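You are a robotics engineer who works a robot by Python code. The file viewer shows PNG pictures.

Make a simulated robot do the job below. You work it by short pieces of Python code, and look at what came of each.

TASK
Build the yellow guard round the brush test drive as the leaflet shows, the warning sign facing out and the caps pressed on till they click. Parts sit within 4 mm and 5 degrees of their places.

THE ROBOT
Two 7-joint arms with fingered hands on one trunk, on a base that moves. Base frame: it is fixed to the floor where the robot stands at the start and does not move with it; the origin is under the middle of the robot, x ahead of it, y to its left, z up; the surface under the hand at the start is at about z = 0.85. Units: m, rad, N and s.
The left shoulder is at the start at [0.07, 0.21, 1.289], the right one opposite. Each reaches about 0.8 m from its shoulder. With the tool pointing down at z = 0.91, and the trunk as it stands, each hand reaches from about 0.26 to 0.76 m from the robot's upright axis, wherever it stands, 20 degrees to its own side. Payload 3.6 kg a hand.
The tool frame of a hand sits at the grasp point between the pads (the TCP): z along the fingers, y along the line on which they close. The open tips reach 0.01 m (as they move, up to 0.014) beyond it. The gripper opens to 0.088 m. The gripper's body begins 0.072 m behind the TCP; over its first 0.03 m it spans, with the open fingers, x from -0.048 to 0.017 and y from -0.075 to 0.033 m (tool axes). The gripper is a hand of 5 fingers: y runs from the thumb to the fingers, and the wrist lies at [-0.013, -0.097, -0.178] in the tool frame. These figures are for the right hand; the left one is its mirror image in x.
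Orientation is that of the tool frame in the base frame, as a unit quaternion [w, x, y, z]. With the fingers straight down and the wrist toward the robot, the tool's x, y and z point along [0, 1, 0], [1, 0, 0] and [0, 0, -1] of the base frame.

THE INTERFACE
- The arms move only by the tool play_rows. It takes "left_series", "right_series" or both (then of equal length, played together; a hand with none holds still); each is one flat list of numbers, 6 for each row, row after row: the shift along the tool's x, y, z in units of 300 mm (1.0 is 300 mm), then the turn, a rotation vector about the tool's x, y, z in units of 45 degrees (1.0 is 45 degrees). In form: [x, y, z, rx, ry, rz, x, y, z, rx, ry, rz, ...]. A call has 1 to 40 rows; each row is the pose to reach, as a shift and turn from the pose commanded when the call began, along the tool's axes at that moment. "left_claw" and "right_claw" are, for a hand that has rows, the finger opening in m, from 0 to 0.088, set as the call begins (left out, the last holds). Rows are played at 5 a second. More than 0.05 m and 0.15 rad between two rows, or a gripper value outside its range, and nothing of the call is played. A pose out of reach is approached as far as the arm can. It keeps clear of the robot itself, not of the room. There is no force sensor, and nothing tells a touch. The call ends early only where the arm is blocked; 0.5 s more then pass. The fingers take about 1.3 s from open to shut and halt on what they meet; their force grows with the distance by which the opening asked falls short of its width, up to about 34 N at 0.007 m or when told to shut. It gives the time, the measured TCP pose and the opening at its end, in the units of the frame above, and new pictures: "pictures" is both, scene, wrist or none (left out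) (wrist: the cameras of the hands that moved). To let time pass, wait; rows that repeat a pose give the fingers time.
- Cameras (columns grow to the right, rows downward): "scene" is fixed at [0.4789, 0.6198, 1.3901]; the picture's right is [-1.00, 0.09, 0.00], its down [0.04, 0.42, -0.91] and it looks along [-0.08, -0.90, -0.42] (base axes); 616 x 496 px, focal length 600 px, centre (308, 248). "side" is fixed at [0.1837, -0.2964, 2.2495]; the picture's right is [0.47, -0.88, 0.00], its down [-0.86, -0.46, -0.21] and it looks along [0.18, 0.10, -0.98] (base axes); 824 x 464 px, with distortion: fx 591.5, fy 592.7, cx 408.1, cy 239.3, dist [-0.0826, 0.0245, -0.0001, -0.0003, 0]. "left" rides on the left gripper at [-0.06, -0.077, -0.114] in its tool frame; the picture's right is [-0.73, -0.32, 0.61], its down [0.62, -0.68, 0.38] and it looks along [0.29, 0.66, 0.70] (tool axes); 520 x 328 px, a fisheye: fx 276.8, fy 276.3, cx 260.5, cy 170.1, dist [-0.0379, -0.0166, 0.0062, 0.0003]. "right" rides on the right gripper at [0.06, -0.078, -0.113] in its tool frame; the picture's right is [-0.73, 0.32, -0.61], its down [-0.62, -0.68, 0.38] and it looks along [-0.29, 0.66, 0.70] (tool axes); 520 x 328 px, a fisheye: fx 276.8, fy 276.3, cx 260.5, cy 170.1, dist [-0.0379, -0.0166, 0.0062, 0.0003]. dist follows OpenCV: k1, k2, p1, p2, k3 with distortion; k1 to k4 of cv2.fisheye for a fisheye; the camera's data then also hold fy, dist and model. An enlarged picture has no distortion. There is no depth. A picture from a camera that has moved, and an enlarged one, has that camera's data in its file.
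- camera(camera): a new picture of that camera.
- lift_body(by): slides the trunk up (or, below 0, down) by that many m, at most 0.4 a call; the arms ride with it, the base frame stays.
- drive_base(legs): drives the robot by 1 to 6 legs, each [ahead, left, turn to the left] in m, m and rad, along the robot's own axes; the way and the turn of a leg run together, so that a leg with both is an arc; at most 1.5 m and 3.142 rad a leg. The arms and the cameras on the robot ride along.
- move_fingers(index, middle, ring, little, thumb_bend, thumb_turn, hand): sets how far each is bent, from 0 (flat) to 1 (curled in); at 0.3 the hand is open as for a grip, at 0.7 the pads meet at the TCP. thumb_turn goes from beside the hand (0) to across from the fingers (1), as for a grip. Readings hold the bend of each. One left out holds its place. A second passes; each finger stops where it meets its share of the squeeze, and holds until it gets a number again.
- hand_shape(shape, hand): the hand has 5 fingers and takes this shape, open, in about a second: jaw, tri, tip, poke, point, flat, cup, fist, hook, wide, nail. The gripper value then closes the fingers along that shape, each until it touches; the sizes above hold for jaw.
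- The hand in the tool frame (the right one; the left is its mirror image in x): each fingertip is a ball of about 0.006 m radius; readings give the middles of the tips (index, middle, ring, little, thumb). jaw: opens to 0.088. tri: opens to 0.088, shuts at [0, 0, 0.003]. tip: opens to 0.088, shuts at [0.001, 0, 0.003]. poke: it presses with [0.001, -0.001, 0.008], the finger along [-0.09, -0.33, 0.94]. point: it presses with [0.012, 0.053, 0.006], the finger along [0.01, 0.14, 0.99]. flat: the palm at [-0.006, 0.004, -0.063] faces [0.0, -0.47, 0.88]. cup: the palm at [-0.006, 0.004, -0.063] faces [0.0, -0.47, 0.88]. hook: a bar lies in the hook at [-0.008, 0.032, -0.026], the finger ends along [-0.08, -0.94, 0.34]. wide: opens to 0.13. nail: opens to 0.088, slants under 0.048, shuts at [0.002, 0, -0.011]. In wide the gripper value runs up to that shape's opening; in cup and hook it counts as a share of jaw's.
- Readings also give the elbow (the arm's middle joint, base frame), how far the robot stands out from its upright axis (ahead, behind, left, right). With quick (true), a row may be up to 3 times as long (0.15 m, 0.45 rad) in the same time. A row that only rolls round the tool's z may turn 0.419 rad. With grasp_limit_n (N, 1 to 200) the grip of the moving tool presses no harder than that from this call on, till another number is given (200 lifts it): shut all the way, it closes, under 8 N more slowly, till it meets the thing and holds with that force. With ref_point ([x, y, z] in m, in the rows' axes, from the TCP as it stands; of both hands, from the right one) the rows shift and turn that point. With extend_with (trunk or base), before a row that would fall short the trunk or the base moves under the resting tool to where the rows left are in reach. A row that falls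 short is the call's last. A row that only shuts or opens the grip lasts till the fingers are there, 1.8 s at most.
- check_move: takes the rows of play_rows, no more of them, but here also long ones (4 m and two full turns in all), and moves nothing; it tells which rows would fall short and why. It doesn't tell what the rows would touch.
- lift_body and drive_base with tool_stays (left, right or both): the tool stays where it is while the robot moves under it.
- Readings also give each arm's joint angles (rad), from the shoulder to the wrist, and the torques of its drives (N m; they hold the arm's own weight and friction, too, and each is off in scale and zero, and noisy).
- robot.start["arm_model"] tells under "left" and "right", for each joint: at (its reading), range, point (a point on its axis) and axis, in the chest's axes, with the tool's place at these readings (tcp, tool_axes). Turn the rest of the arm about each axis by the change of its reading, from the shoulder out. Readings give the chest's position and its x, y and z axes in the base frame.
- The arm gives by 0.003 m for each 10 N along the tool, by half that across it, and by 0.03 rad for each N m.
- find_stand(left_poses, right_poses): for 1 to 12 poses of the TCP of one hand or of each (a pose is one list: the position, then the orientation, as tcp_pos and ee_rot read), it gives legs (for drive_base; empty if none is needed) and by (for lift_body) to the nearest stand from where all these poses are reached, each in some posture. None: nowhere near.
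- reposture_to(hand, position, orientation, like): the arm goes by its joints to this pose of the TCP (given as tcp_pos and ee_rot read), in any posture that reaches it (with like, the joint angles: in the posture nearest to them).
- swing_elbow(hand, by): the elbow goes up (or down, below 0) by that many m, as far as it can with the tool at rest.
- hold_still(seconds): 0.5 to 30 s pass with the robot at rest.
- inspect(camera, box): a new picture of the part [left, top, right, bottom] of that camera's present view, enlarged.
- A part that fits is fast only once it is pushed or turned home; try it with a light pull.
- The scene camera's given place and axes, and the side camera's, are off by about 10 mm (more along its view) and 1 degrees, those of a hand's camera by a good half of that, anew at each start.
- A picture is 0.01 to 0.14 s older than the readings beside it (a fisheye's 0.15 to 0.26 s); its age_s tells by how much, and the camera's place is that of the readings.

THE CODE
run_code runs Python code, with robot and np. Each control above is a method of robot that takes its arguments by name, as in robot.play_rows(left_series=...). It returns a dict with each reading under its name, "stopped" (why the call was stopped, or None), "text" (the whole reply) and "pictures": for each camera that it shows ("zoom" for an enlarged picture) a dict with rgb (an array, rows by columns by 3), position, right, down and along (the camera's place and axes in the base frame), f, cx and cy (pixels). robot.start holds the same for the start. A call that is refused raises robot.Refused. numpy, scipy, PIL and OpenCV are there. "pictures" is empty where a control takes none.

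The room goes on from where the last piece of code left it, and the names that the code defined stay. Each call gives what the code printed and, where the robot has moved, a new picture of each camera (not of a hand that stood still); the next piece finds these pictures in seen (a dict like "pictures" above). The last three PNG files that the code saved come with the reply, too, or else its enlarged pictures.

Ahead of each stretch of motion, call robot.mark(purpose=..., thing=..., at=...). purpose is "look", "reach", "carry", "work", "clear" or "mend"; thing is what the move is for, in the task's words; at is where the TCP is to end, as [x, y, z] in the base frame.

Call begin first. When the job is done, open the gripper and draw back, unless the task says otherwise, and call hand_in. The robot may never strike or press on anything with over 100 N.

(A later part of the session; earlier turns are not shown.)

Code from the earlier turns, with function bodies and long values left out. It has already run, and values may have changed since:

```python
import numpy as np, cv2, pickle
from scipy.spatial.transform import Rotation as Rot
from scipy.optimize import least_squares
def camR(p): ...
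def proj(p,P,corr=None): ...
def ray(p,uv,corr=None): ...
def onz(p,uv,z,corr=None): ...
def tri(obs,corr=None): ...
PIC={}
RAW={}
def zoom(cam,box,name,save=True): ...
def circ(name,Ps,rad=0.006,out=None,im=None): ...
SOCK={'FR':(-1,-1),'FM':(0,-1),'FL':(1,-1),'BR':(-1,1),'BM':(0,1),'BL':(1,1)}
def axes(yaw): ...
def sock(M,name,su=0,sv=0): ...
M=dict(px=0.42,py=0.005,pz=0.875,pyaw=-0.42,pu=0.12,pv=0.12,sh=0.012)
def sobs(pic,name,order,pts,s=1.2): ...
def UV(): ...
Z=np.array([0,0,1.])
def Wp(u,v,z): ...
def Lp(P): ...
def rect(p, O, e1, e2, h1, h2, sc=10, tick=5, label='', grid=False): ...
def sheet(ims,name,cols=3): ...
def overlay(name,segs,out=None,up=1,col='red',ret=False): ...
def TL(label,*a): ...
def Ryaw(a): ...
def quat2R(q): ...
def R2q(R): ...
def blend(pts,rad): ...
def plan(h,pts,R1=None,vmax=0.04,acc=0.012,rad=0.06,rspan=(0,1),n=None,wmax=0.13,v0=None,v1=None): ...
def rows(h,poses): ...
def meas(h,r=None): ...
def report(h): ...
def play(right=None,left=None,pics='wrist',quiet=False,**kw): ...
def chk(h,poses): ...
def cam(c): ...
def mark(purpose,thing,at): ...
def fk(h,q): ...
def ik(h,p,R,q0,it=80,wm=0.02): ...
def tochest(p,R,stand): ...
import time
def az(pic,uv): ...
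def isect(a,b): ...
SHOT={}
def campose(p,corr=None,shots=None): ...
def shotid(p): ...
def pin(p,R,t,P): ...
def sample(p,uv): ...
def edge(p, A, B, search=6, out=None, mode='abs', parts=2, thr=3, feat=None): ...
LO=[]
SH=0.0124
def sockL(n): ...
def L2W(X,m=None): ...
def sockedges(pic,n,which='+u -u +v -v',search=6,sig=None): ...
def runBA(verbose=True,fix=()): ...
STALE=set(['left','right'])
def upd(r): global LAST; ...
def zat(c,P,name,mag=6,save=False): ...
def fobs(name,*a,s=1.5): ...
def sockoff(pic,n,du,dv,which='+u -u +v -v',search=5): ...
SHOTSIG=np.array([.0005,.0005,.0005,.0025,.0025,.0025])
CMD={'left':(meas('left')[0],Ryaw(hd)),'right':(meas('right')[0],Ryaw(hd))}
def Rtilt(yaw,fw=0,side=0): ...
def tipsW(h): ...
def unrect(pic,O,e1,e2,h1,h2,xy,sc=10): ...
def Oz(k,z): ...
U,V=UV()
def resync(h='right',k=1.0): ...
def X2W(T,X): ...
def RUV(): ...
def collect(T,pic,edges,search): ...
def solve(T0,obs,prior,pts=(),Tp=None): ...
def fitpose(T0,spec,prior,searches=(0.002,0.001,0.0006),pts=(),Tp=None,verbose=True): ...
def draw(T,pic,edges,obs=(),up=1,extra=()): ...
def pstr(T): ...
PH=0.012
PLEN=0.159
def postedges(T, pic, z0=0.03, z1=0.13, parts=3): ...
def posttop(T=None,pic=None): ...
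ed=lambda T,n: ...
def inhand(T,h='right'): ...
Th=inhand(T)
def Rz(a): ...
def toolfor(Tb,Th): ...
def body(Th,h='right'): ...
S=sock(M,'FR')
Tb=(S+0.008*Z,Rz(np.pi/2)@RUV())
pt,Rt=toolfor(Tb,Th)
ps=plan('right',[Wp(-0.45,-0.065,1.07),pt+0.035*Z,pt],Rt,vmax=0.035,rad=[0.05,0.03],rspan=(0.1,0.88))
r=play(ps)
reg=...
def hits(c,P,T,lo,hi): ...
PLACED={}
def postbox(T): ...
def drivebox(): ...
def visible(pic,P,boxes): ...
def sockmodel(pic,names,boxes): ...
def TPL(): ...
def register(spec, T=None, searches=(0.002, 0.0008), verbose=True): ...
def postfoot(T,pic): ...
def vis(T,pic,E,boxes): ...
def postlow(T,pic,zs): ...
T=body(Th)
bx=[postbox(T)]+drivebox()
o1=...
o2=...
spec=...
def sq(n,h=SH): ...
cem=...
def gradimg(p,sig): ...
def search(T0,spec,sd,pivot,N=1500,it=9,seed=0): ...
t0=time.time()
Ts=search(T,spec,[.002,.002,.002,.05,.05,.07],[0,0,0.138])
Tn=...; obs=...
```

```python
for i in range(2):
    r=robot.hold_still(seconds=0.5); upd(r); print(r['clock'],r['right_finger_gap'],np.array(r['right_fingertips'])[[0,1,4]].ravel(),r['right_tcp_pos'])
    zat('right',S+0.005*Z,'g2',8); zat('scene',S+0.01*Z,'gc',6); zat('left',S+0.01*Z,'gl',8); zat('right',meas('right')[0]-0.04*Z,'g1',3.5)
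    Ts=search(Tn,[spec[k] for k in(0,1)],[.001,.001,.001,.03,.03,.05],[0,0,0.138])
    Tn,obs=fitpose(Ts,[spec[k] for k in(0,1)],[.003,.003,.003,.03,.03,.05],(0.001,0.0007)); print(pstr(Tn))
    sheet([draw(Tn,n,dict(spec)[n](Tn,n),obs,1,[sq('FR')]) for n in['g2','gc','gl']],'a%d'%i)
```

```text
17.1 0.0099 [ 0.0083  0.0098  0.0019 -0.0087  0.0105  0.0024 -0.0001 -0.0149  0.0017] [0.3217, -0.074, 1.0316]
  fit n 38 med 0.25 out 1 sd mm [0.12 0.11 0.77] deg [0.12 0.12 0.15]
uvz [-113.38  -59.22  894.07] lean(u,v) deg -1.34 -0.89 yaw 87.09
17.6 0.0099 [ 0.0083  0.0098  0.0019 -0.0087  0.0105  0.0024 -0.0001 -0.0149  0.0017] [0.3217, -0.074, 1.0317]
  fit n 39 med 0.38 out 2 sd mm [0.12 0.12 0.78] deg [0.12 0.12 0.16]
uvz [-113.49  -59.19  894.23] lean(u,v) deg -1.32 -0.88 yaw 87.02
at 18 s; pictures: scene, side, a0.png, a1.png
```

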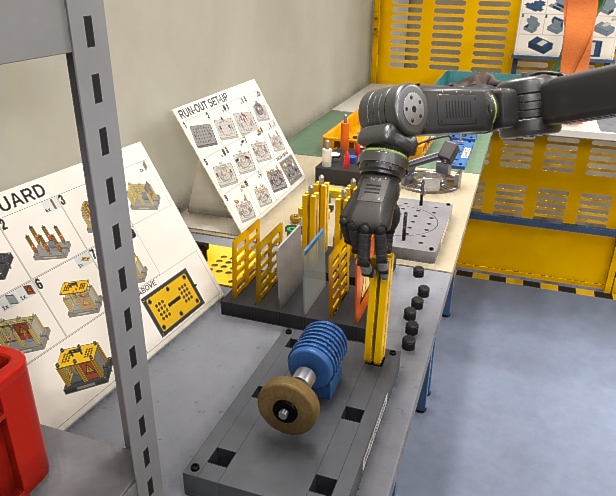

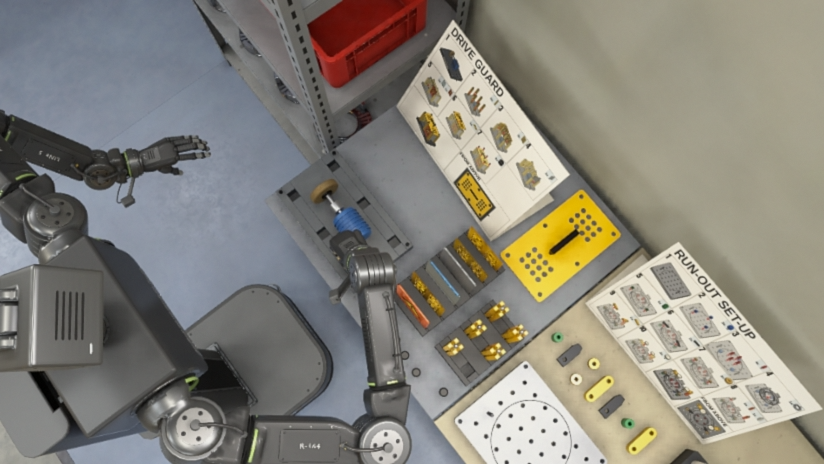

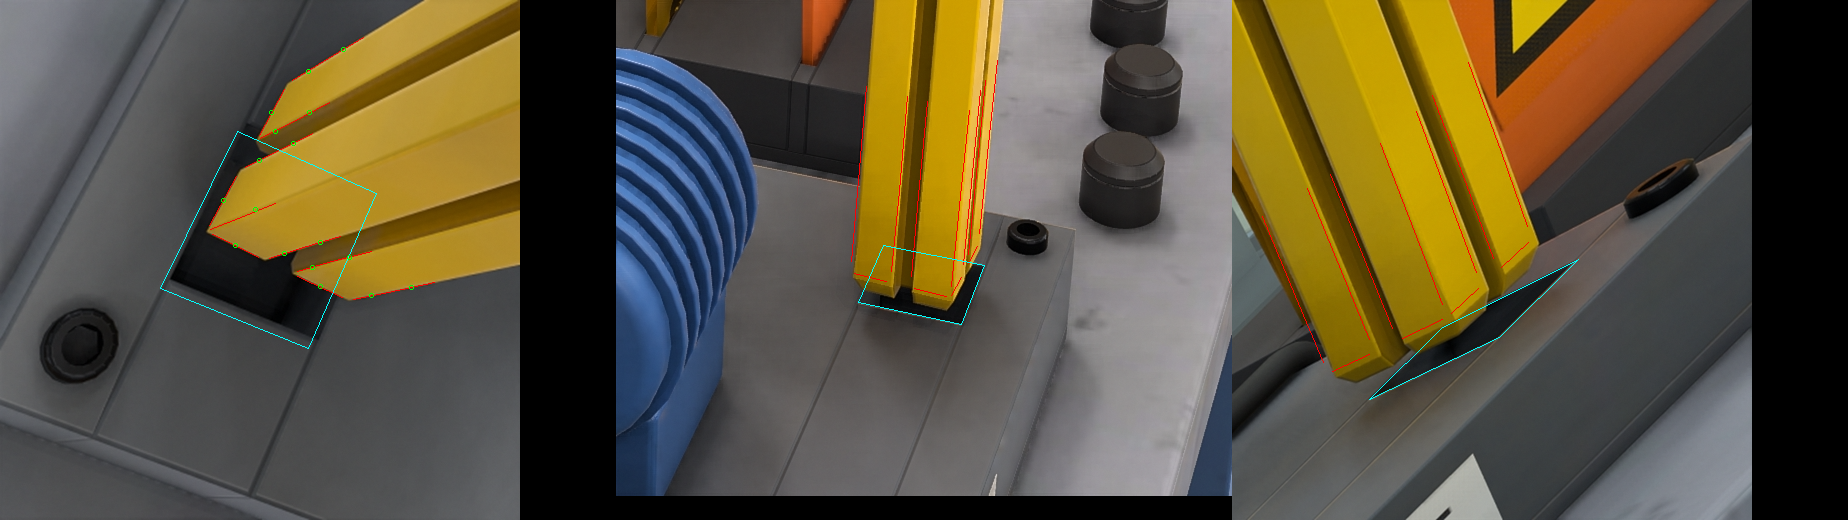

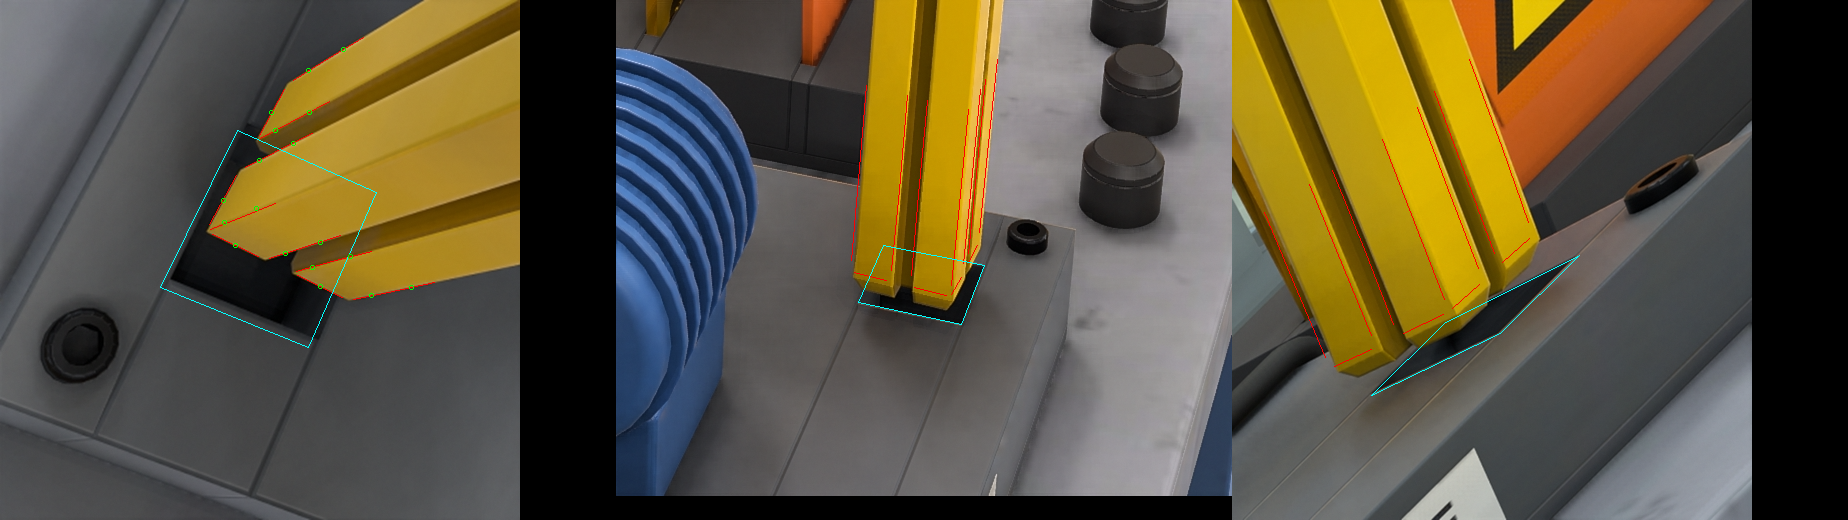

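```python
UID=[0]
def keep(obs):
    mp={}
    for n,A,B,uv,s in obs:
        if n not in mp: UID[0]+=1; mp[n]='k%d_%s'%(UID[0],n); PIC[mp[n]]=PIC[n]
        LO.append((mp[n],A[[1,0,2]],B[[1,0,2]],uv,max(s,0.9)))
def inframe(c,P,m=12):
    if c in STALE: cam(c); STALE.discard(c)
    R,t=campose(RAW[c]); u,v=proj(RAW[c],P); H,W=RAW[c]['rgb'].shape[:2]
    return m<u<W-m and m<v<H-m and (P-t)@R[:,2]>0
def handhides(P):
    u,v=proj(RAW['right'],P)
    poly=np.array([(235,175),(275,135),(330,108),(420,130),(520,140),(520,328),(380,328),(340,290),(215,300),(205,250),(240,215)],np.float32)
    return cv2.pointPolygonTest(poly,(float(u),float(v)),True)>-14
def plateboxes(): return drivebox()+[postbox(t) for t in PLACED.values()]
def regplate(c,boxes,first=(),store=False):
    sp=[(n,sockmodel(n,[s],boxes)) for n,s in first]
    for n in SOCK:
        if n in PLACED or n in[s for _,s in first]: continue
        P=sock(M,n)
        if not inframe(c,P) or (c=='right' and handhides(P)): continue
        zat(c,P,'reg'+c+n,10); sp.append(('reg'+c+n,sockmodel('reg'+c+n,[n],boxes)))
    o=register(sp,searches=(0.0025,0.001,0.0007))
    if store: keep(o)
    return o
def measure_post(name,T,sd=(.002,.002,.002,.04,.04,.06),store=False,show=True):
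    S=sock(M,name); f=T[0]
    zat('right',f*.5+S*.5,'g2',8); zat('scene',f+0.012*Z,'gc',6); zat('right',meas('right')[0]-0.04*Z,'g1',3.5)
    useL=inframe('left',f,5)
    if useL: zat('left',f+0.005*Z,'gl',8)
    bx=plateboxes()
    mk=lambda zs,foot: (lambda T,n: vis(T,n,postlow(T,n,zs)+(postfoot(T,n) if foot else []),bx+[((Wp(0,0,0),RUV()),[-.1,-.16,.8],[.1,.16,M['pz']])]))
    spec=[('g1',mk([.04,.07,.1,.12],0)),('g2',mk([.003,.02,.04],1)),('gc',mk([.003,.02,.035,.05],1))]+([('gl',mk([.003,.02,.04],1))] if useL else [])
    Ts=search(T,spec[:2],sd,[0,0,0.138])
    o1=regplate('right',bx+[postbox(Ts)],[('g2',name)],store)
    o2=regplate('left',bx+[postbox(Ts)],[('gl',name)] if useL else [],store)
    Ts=search(Ts,spec,[.001,.001,.0015,.008,.008,.015],[0,0,0.07],N=900)
    Tn,obs=fitpose(Ts,spec,[.003,.003,.003,.03,.03,.05],(0.001,0.0007))
    U,V=UV(); d=Tn[0]-S; print(pstr(Tn),'| off mm u %.2f v %.2f z %.2f'%(d@U*1e3,d@V*1e3,d[2]*1e3))
    if show: sheet([draw(Tn,n,ed(Tn,n),obs+o1+o2,1,[sq(name)]) for n,ed in spec[1:]],'a1')
    return Tn
Tn=measure_post('FR',Tn,(.001,.001,.001,.01,.01,.02),store=True)
```

```text
reg right 20 mm [-0.8  1.4  0.1] deg [ 0.04 -0.17 -0.03] med 0.31
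  reg left 30 mm [-0.3  1.1 -1. ] deg [ 0.06 -0.06  0.01] med 0.18
  fit n 80 med 0.45 out 3 sd mm [0.03 0.03 0.05] deg [0.05 0.06 0.11]
uvz [-114.68  -59.55  892.03] lean(u,v) deg -1.18 -0.63 yaw 87.24 | off mm u 5.32 v 0.45 z 9.54
at 18 s; pictures: a1.png
```

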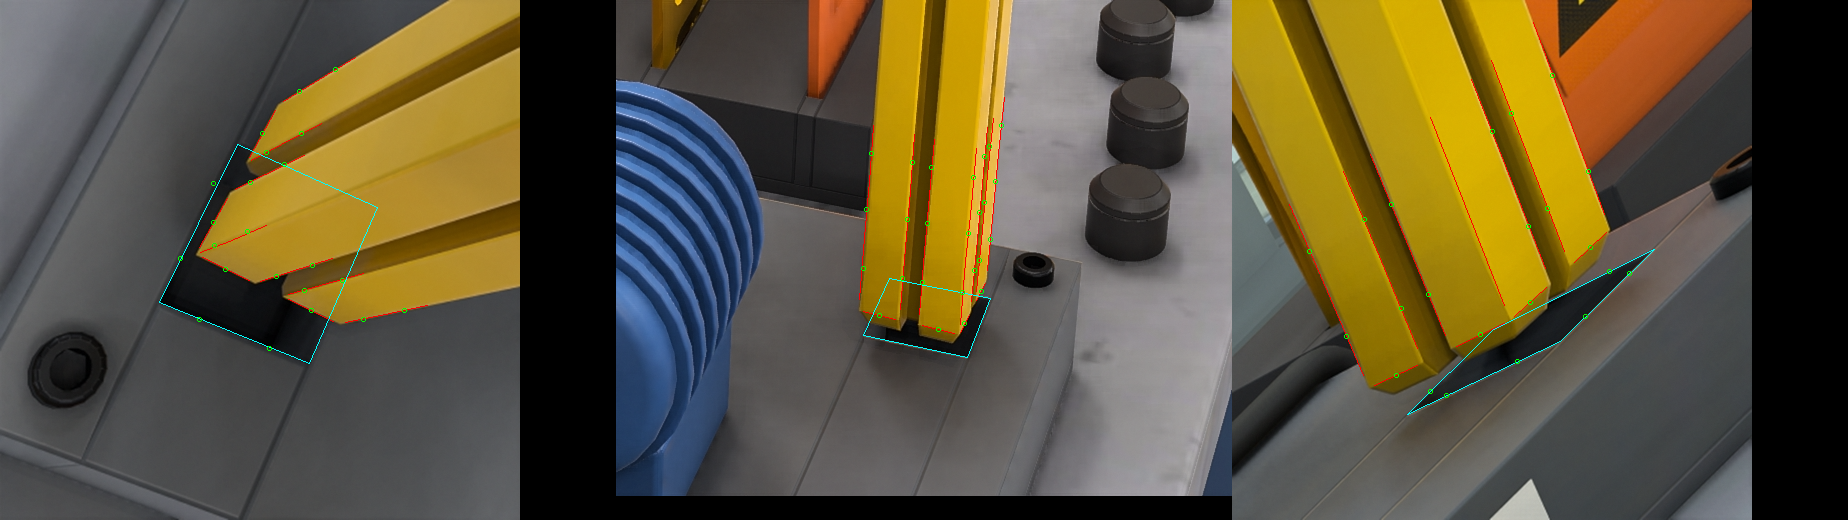

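```python
def corr_pose(Tm,Td,h='right'):
    dR=Td[1]@Tm[1].T; p,R=CMD[h]; return Td[0]+dR@(p-Tm[0]),dR@R
def settle(t=0.5):
    r=robot.hold_still(seconds=t); upd(r); return r
Td=(S+0.0055*Z,Rz(np.pi/2)@RUV())
p,R=corr_pose(Tn,Td)
mark('carry','the first post',p)
ps=plan('right',[p],R,n=3)
r=play(ps+ps[-1:]*2,pics='none')
print(r['right_fingertips'])
Tn=measure_post('FR',Td,(.001,.001,.001,.02,.02,.03))
```

```text
right t 19.5 uvz [-0.1153 -0.0592  1.0258] err mm [-0.4 -0.5 -0.9] rot err deg [ 0.02  0.03 -0.13] gap 0.01 stopped None
[[0.0079, 0.0093, 0.0031], [-0.0087, 0.0105, 0.0024], [-0.0211, -0.0035, -0.0546], [-0.0315, -0.0054, -0.0592], [-0.0001, -0.0149, 0.0017]]
  reg right 18 mm [-0.5  0.9 -0.9] deg [ 0.   -0.08  0.04] med 0.13
  reg left 28 mm [-0.2  1.2 -0.9] deg [ 0.07 -0.06 -0.  ] med 0.16
  fit n 80 med 0.75 out 3 sd mm [0.04 0.03 0.05] deg [0.06 0.07 0.13]
uvz [-120.53  -58.85  886.83] lean(u,v) deg -0.29 -0.42 yaw 89.84 | off mm u -0.53 v 1.15 z 4.34
at 20 s; pictures: scene, right, side, a1.png
```

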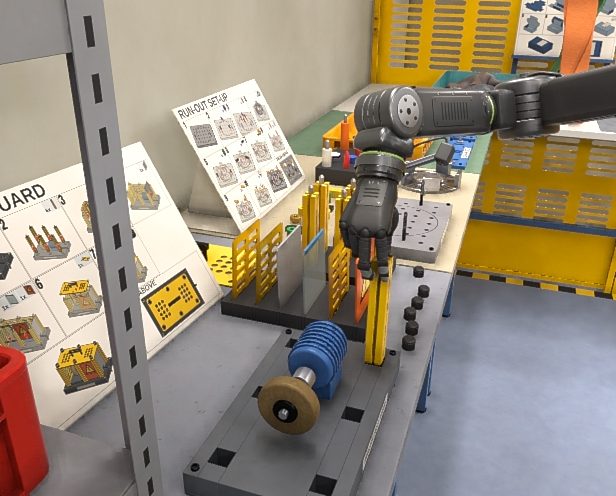

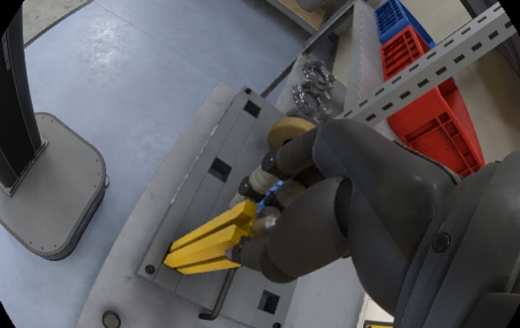

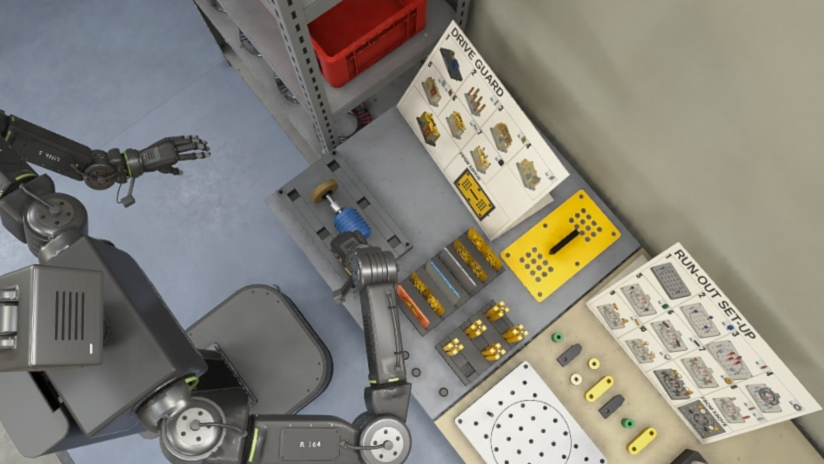

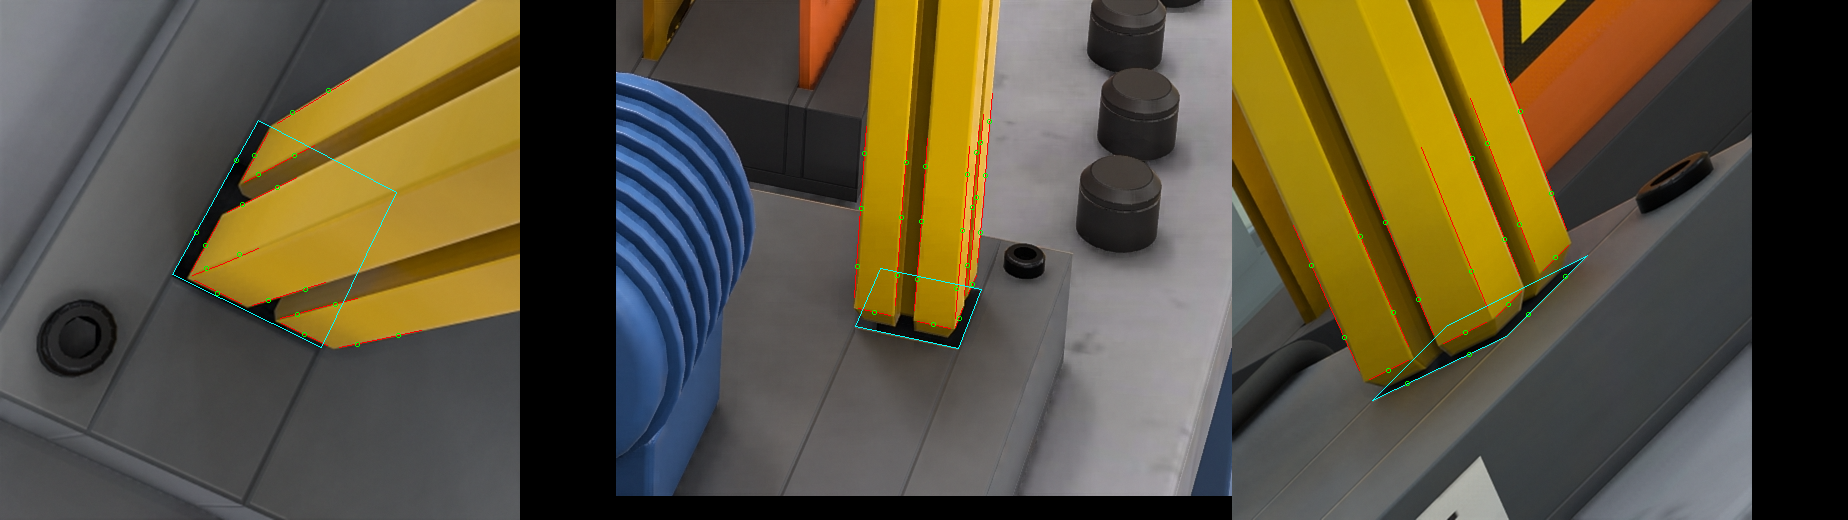

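```python
Td=(S+0.002*Z,Rz(np.pi/2)@RUV())
p,R=corr_pose(Tn,Td); pe=p-0.028*Z
mark('work','the first post',pe)
ps=[(p,R)]+[(p-d*Z,R) for d in(0.003,0.007,0.012,0.018,0.023,0.026,0.028)]
r=play(ps+ps[-1:],pics='none')
print(r['right_fingertips'],r['right_joint torques'])
def post_top(name,T0=None,held=True,show=True,yaw=np.pi/2):
    S=sock(M,name); T0=(S-0.0245*Z,Rz(yaw)@RUV()) if T0 is None else T0
    zat('scene',S+0.115*Z,'gc2',6); zat('scene',S+0.03*Z,'gc',6)
    if held: zat('right',meas('right')[0]-0.04*Z,'g1',3.5)
    bx=plateboxes()
    spec=[('gc',lambda T,n:vis(T,n,postlow(T,n,[.03,.05,.07]),bx)),('gc2',lambda T,n:vis(T,n,postlow(T,n,[.10,.125] if held else [.1,.125,.15])+posttop(),bx))]
    if held: spec.append(('g1',lambda T,n:postlow(T,n,[.04,.07,.1,.12])+[e for e in posttop() if e[0][1]>0]))
    Ts=search(T0,spec,[.0004,.0004,.003,.015,.015,.015],[0,0,0.012])
    Tn,obs=fitpose(Ts,spec,[.0006,.0006,.003,.02,.02,.02],(0.001,0.0007))
    d=Tn[0]-S; print(pstr(Tn),'| off mm u %.2f v %.2f z %.2f'%(d@U*1e3,d@V*1e3,d[2]*1e3),'top',np.round(Lp(X2W(Tn,[0,0,PLEN]))*1e3,1))
    if show: sheet([draw(Tn,n,ed(Tn,n),obs,1,[sq(name)]) for n,ed in spec],'a1')
    return Tn
PLEN=0.158
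Tn=post_top('FR')
```

```text
right t 21.6 uvz [-0.1135 -0.06    1.0105] err mm [ 0.1 -1.1 14.2] rot err deg [-0.69  0.02 -0.15] gap 0.0117 stopped None
[[0.0077, 0.007, 0.0017], [-0.0088, 0.0087, 0.0012], [-0.0211, -0.0035, -0.0546], [-0.0315, -0.0054, -0.0592], [-0.0018, -0.0162, 0.0022]] [0.69, 2.62, -3.94, -3.11, -1.19, -0.59, -0.32]
  fit n 24 med 0.73 out 4 sd mm [0.27 0.1  0.18] deg [0.06 0.16 0.26]
uvz [-119.61  -58.36  860.67] lean(u,v) deg -0.28 0.44 yaw 88.89 | off mm u 0.39 v 1.64 z -21.82 top [-120.4  -57.2 1018.7]
at 22 s; pictures: scene, right, side, a1.png
```

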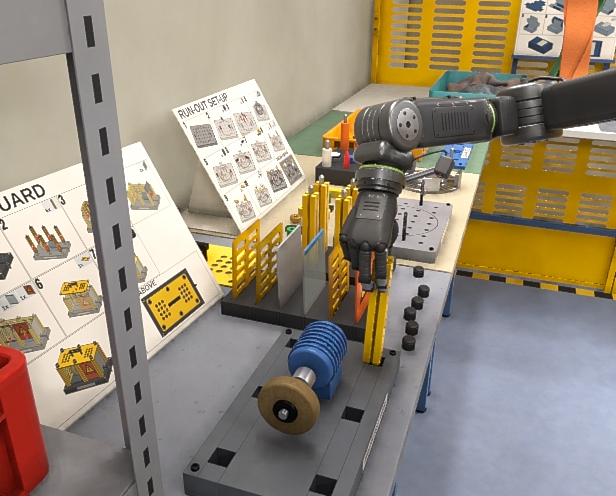

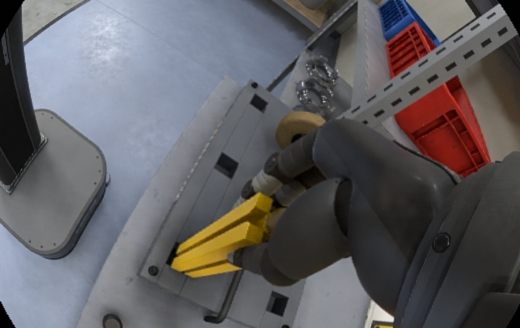

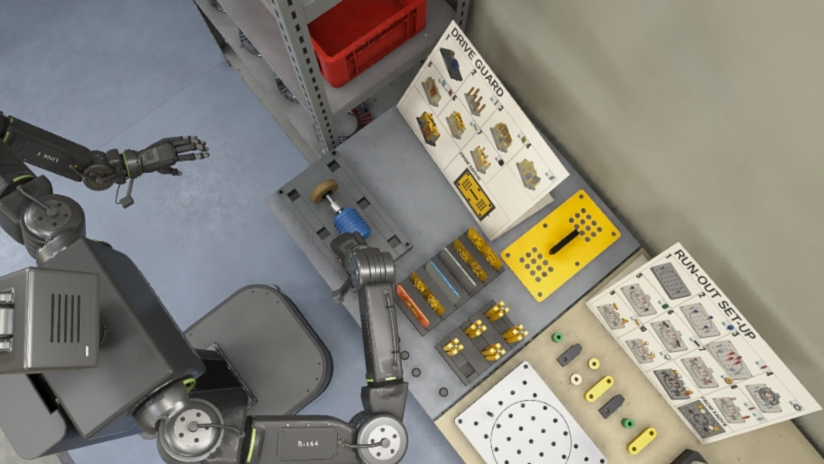

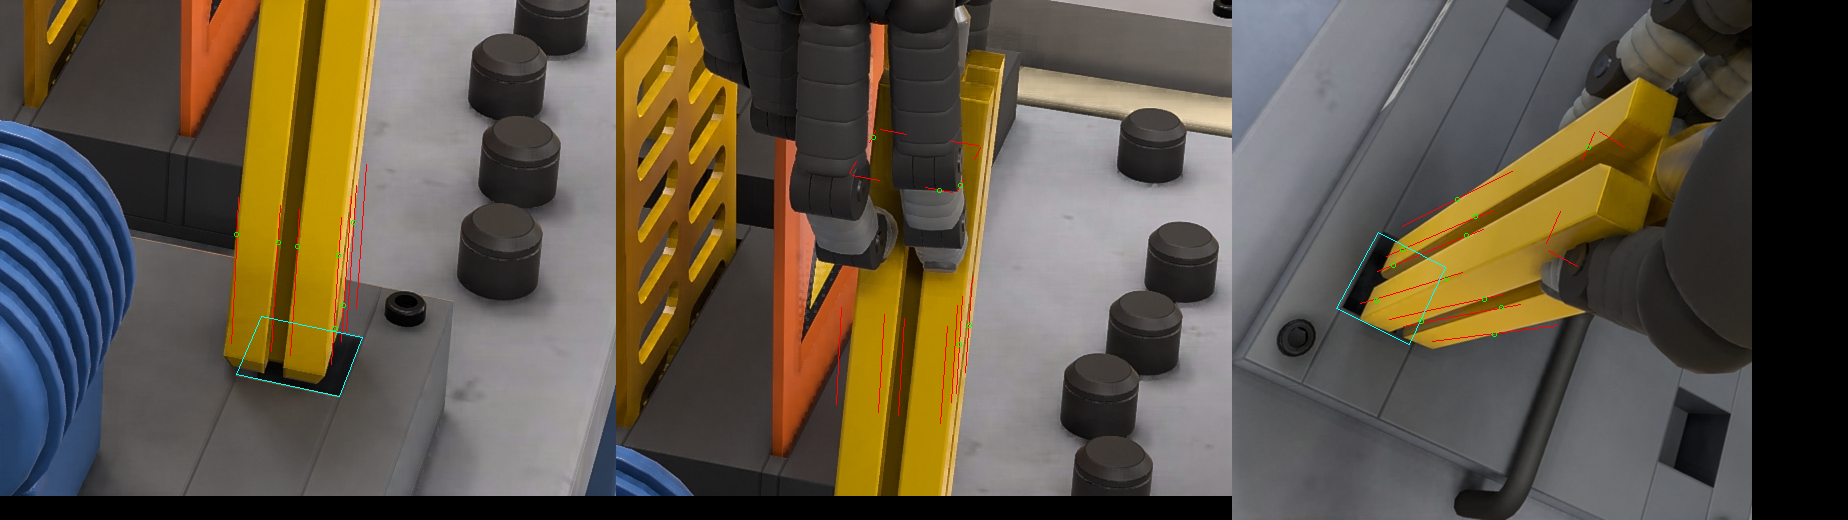

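```python
p,R=CMD['right']; pe=p+0.019*Z
mark('mend','the first post',pe)
r=play([(p+0.008*Z,R),(p+0.015*Z,R),(pe,R),(pe,R),(pe,R)],pics='none',grasp_limit_n=10,right_claw=0.0)
print(r['right_fingertips'],r['right_joint torques'])
r=settle(); print(r['right_fingertips'],r['right_finger_gap'])
T0=(S+0.008*Z+0.004*V,Rot.from_rotvec(0.03*U*-1).as_matrix()@Rz(np.pi/2)@RUV())
Tn=measure_post('FR',T0,(.003,.003,.003,.03,.03,.06))
print('tips in post frame',np.round((tipsW('right')-Tn[0])@Tn[1]*1e3,1)[[0,1,4]])
```

```text
right t 23.1 uvz [-0.1132 -0.0576  1.017 ] err mm [0.4 1.3 1.7] rot err deg [ 0.08  0.35 -0.09] gap 0.0125 stopped None
[[0.0069, 0.0082, 0.0027], [-0.0068, 0.0098, 0.0014], [-0.0211, -0.0035, -0.0546], [-0.0315, -0.0054, -0.0592], [-0.0012, -0.0164, 0.0015]] [9.8, 1.86, 9.52, 2.18, 0.4, 0.61, 0.06]
[[0.0069, 0.0082, 0.0027], [-0.0078, 0.0102, 0.0023], [-0.0211, -0.0035, -0.0546], [-0.0315, -0.0054, -0.0592], [-0.0005, -0.0167, 0.0013]] 0.0125
  reg right 18 mm [-0.9  0.8 -0.8] deg [-0.   -0.18  0.04] med 0.12
  reg left 28 mm [ 1.   1.5 -1.9] deg [ 0.09 -0.04 -0.03] med 0.12
  fit n 80 med 0.61 out 8 sd mm [0.03 0.03 0.06] deg [0.05 0.06 0.1 ]
uvz [-122.75  -56.35  891.67] lean(u,v) deg 0.81 -1.04 yaw 93.81 | off mm u -2.75 v 3.65 z 9.18
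tips in post frame [[ 16.4   4.6 122.6]
 [ 16.6 -10.2 121.5]
 [ -9.1   0.  125.1]]
at 24 s; pictures: scene, right, side, a1.png
```

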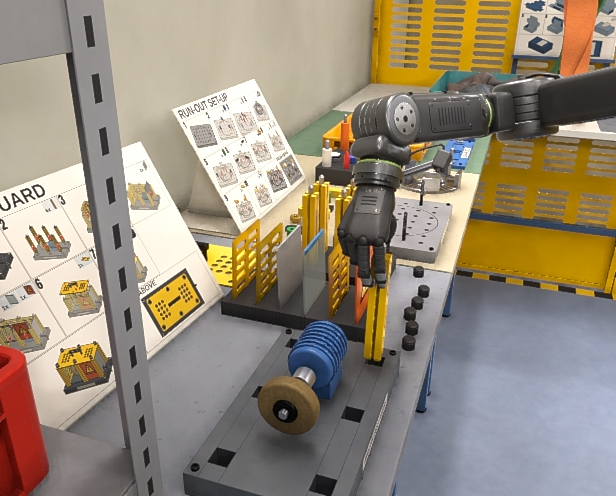

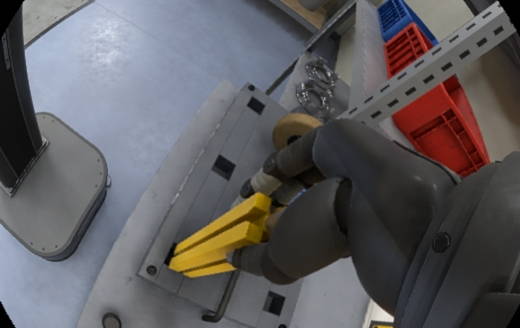

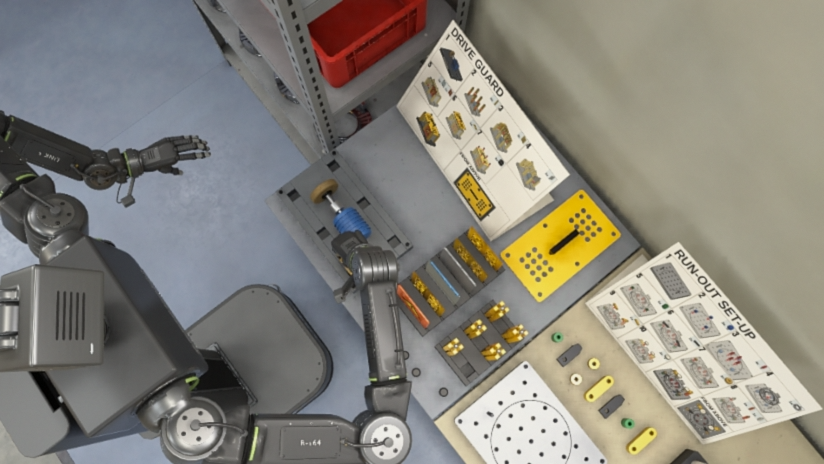

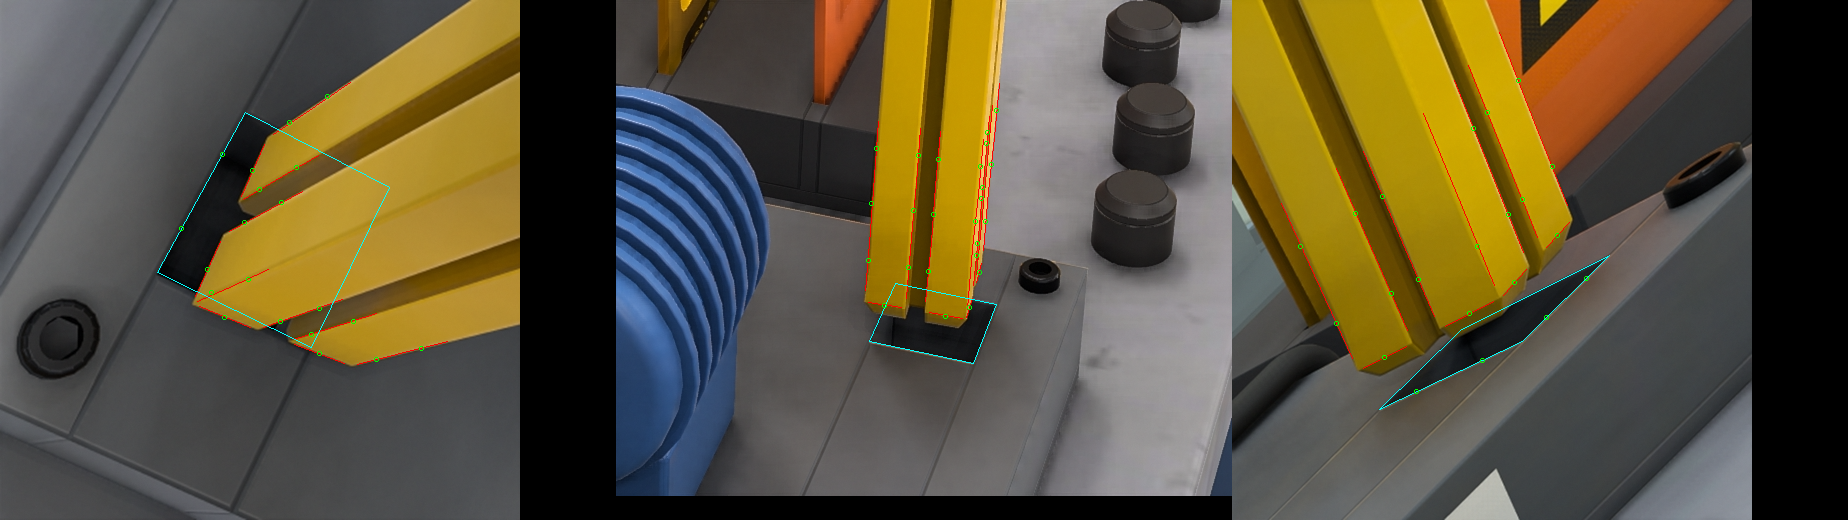

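```python
def adjust(Tn,Td,n=3,hold=2):
    p,R=corr_pose(Tn,Td); ps=plan('right',[p],R,n=n)
    r=play(ps+ps[-1:]*hold,pics='none'); print(np.array(r['right_fingertips'])[[0,1,4]].ravel()); return r
Td=(S+0.005*Z,Rz(np.pi/2)@RUV())
mark('carry','the first post',corr_pose(Tn,Td)[0])
adjust(Tn,Td)
Tn=measure_post('FR',Td,(.001,.001,.001,.02,.02,.03))
```

```text
right t 24.9 uvz [-0.1129 -0.0591  1.0107] err mm [-0.3  0.7 -0.6] rot err deg [-0.03  0.09 -0.01] gap 0.0125 stopped None
[ 0.0069  0.0082  0.0027 -0.0078  0.0102  0.0023 -0.0005 -0.0167  0.0013]
  reg right 18 mm [-0.9  1.4 -1.1] deg [ 0.1  -0.1   0.05] med 0.12
  reg left 26 mm [ 0.7  1.6 -2.2] deg [ 0.11 -0.02 -0.02] med 0.13
  fit n 79 med 1.16 out 20 sd mm [0.05 0.04 0.07] deg [0.08 0.09 0.16]
uvz [-120.81  -60.66  887.47] lean(u,v) deg 0.13 -0.20 yaw 89.93 | off mm u -0.81 v -0.66 z 4.98
at 25 s; pictures: scene, right, side, a1.png
```

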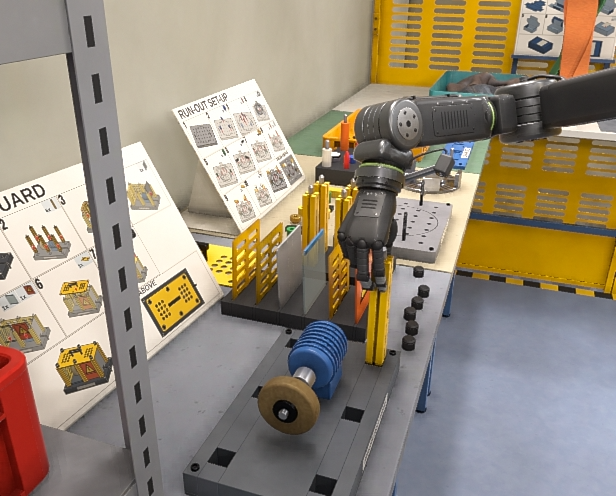

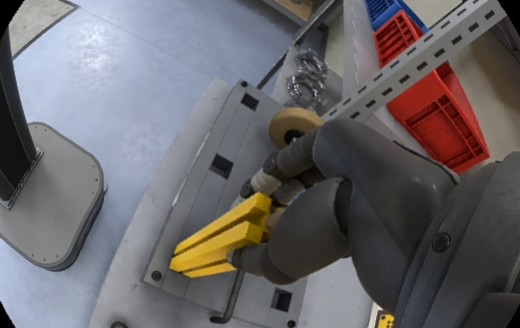

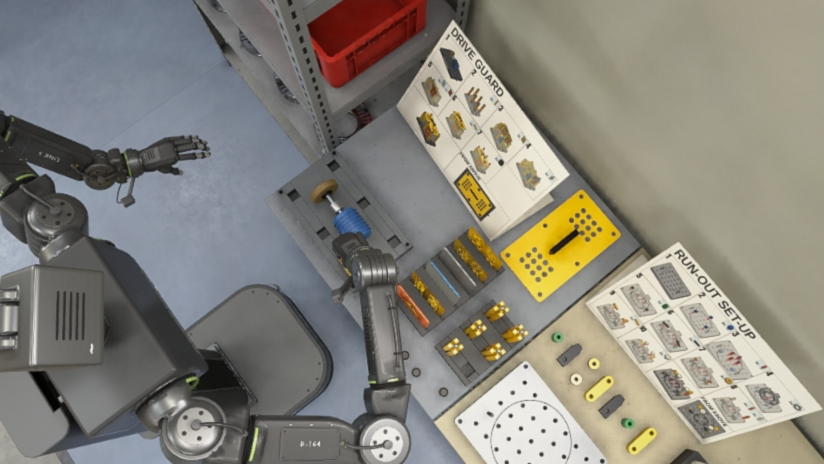

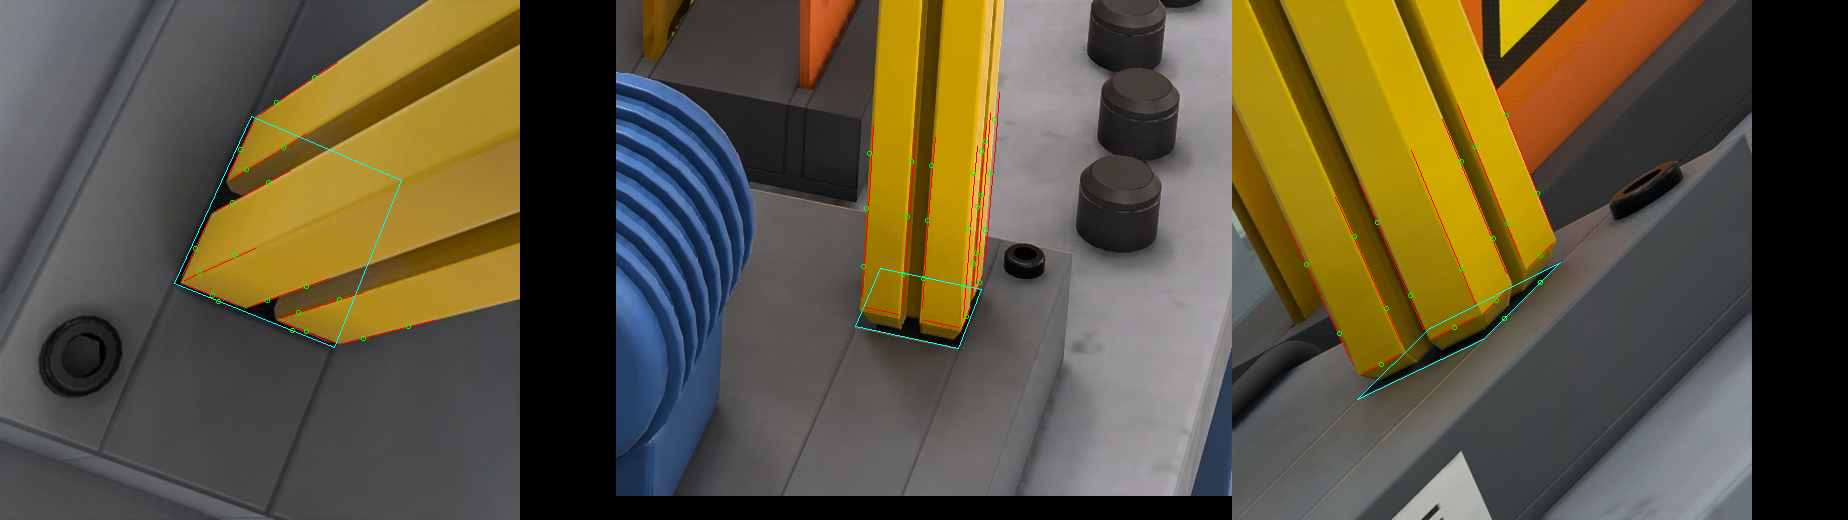

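```python
p,R=CMD['right']; p=p+0.0005*U+0.0003*V
mark('work','the first post',p-0.008*Z)
r=play([(p-d*Z,R) for d in(0.002,0.004,0.006,0.008,0.008)],pics='none'); print(np.array(r['right_fingertips'])[[0,1,4]].ravel(),r['right_joint torques'])
zat('scene',S+0.012*Z,'gc',6); zat('left',S+0.005*Z,'gl',8); zat('right',S,'g2',8)
sheet([overlay(n,[],ret=True) for n in['g2','gc','gl']],'a1')
```

```text
right t 26.0 uvz [-0.1116 -0.0598  1.0044] err mm [ 0.5 -0.3  1.1] rot err deg [-0.15  0.1  -0.11] gap 0.0125 stopped None
[ 0.0069  0.0082  0.0027 -0.0078  0.0102  0.0023 -0.0005 -0.0167  0.0013] [9.56, 1.1, 9.17, 1.88, 0.37, 0.72, 0.03]
at 26 s; pictures: scene, right, side, a1.png
```

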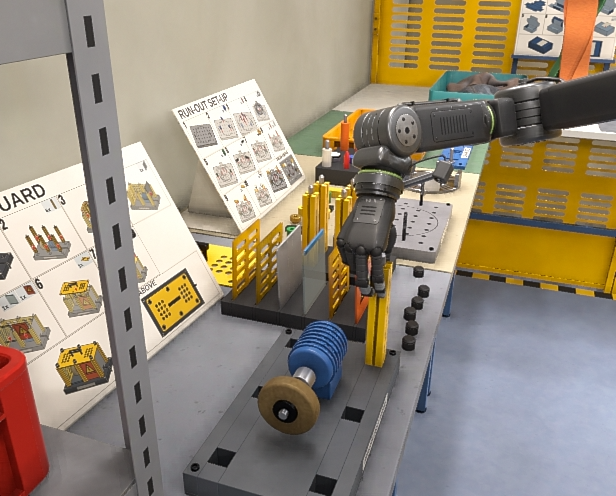

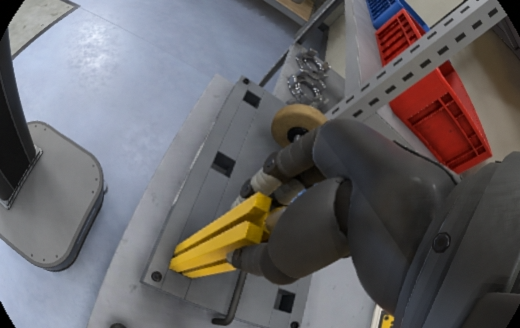

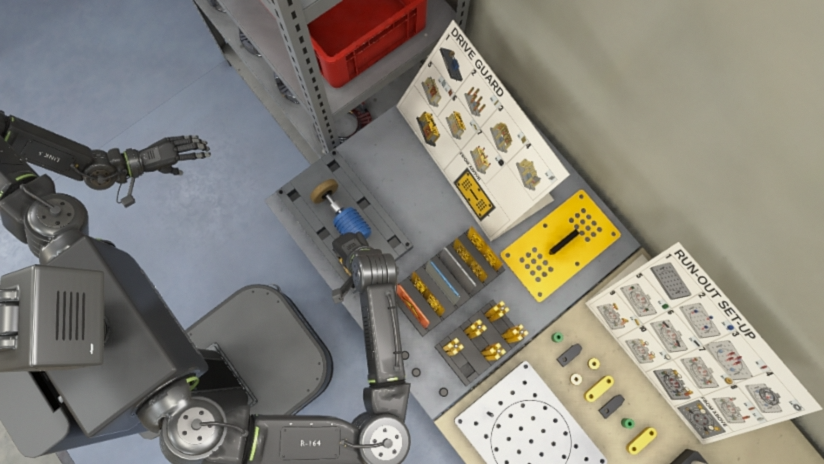

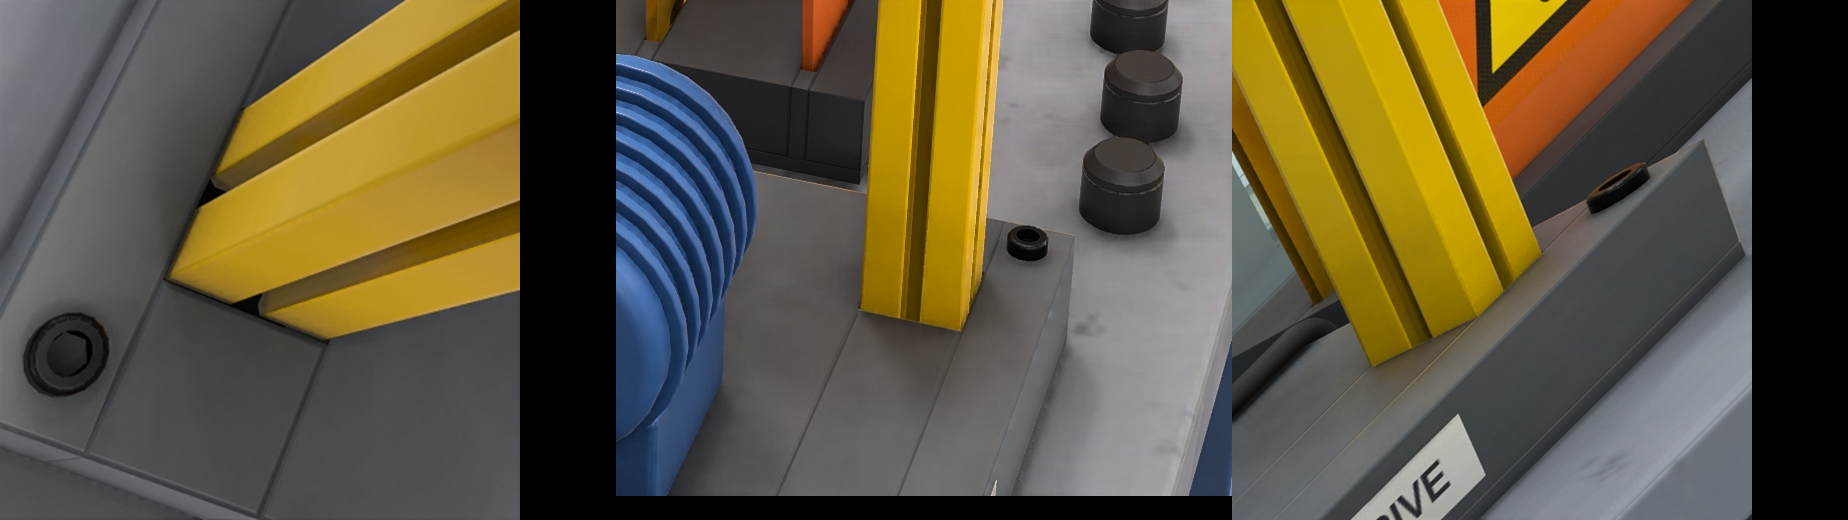

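```python
p,R=CMD['right']
mark('work','the first post',p-0.024*Z)
r=play([(p-d*Z,R) for d in(0.004,0.010,0.016,0.021,0.024,0.025,0.025)],pics='none'); print(np.array(r['right_fingertips'])[[0,1,4]].ravel(),r['right_joint torques'])
Tn=post_top('FR')
```

```text
right t 27.4 uvz [-0.1135 -0.0573  0.9831] err mm [-1.4  2.2  4.8] rot err deg [-0.29 -0.1   0.01] gap 0.014 stopped None
[ 0.0061  0.0081  0.0017 -0.0078  0.0102  0.0023 -0.0005 -0.0167  0.0013] [7.49, 1.51, 5.14, 0.4, -0.07, 0.15, -0.03]
  fit n 49 med 0.59 out 5 sd mm [0.12 0.08 0.1 ] deg [0.05 0.07 0.18]
uvz [-118.96  -60.    857.02] lean(u,v) deg 0.10 -0.01 yaw 90.15 | off mm u 1.04 v 0.00 z -25.47 top [-118.7  -60.  1015. ]
at 27 s; pictures: scene, right, side, a1.png
```

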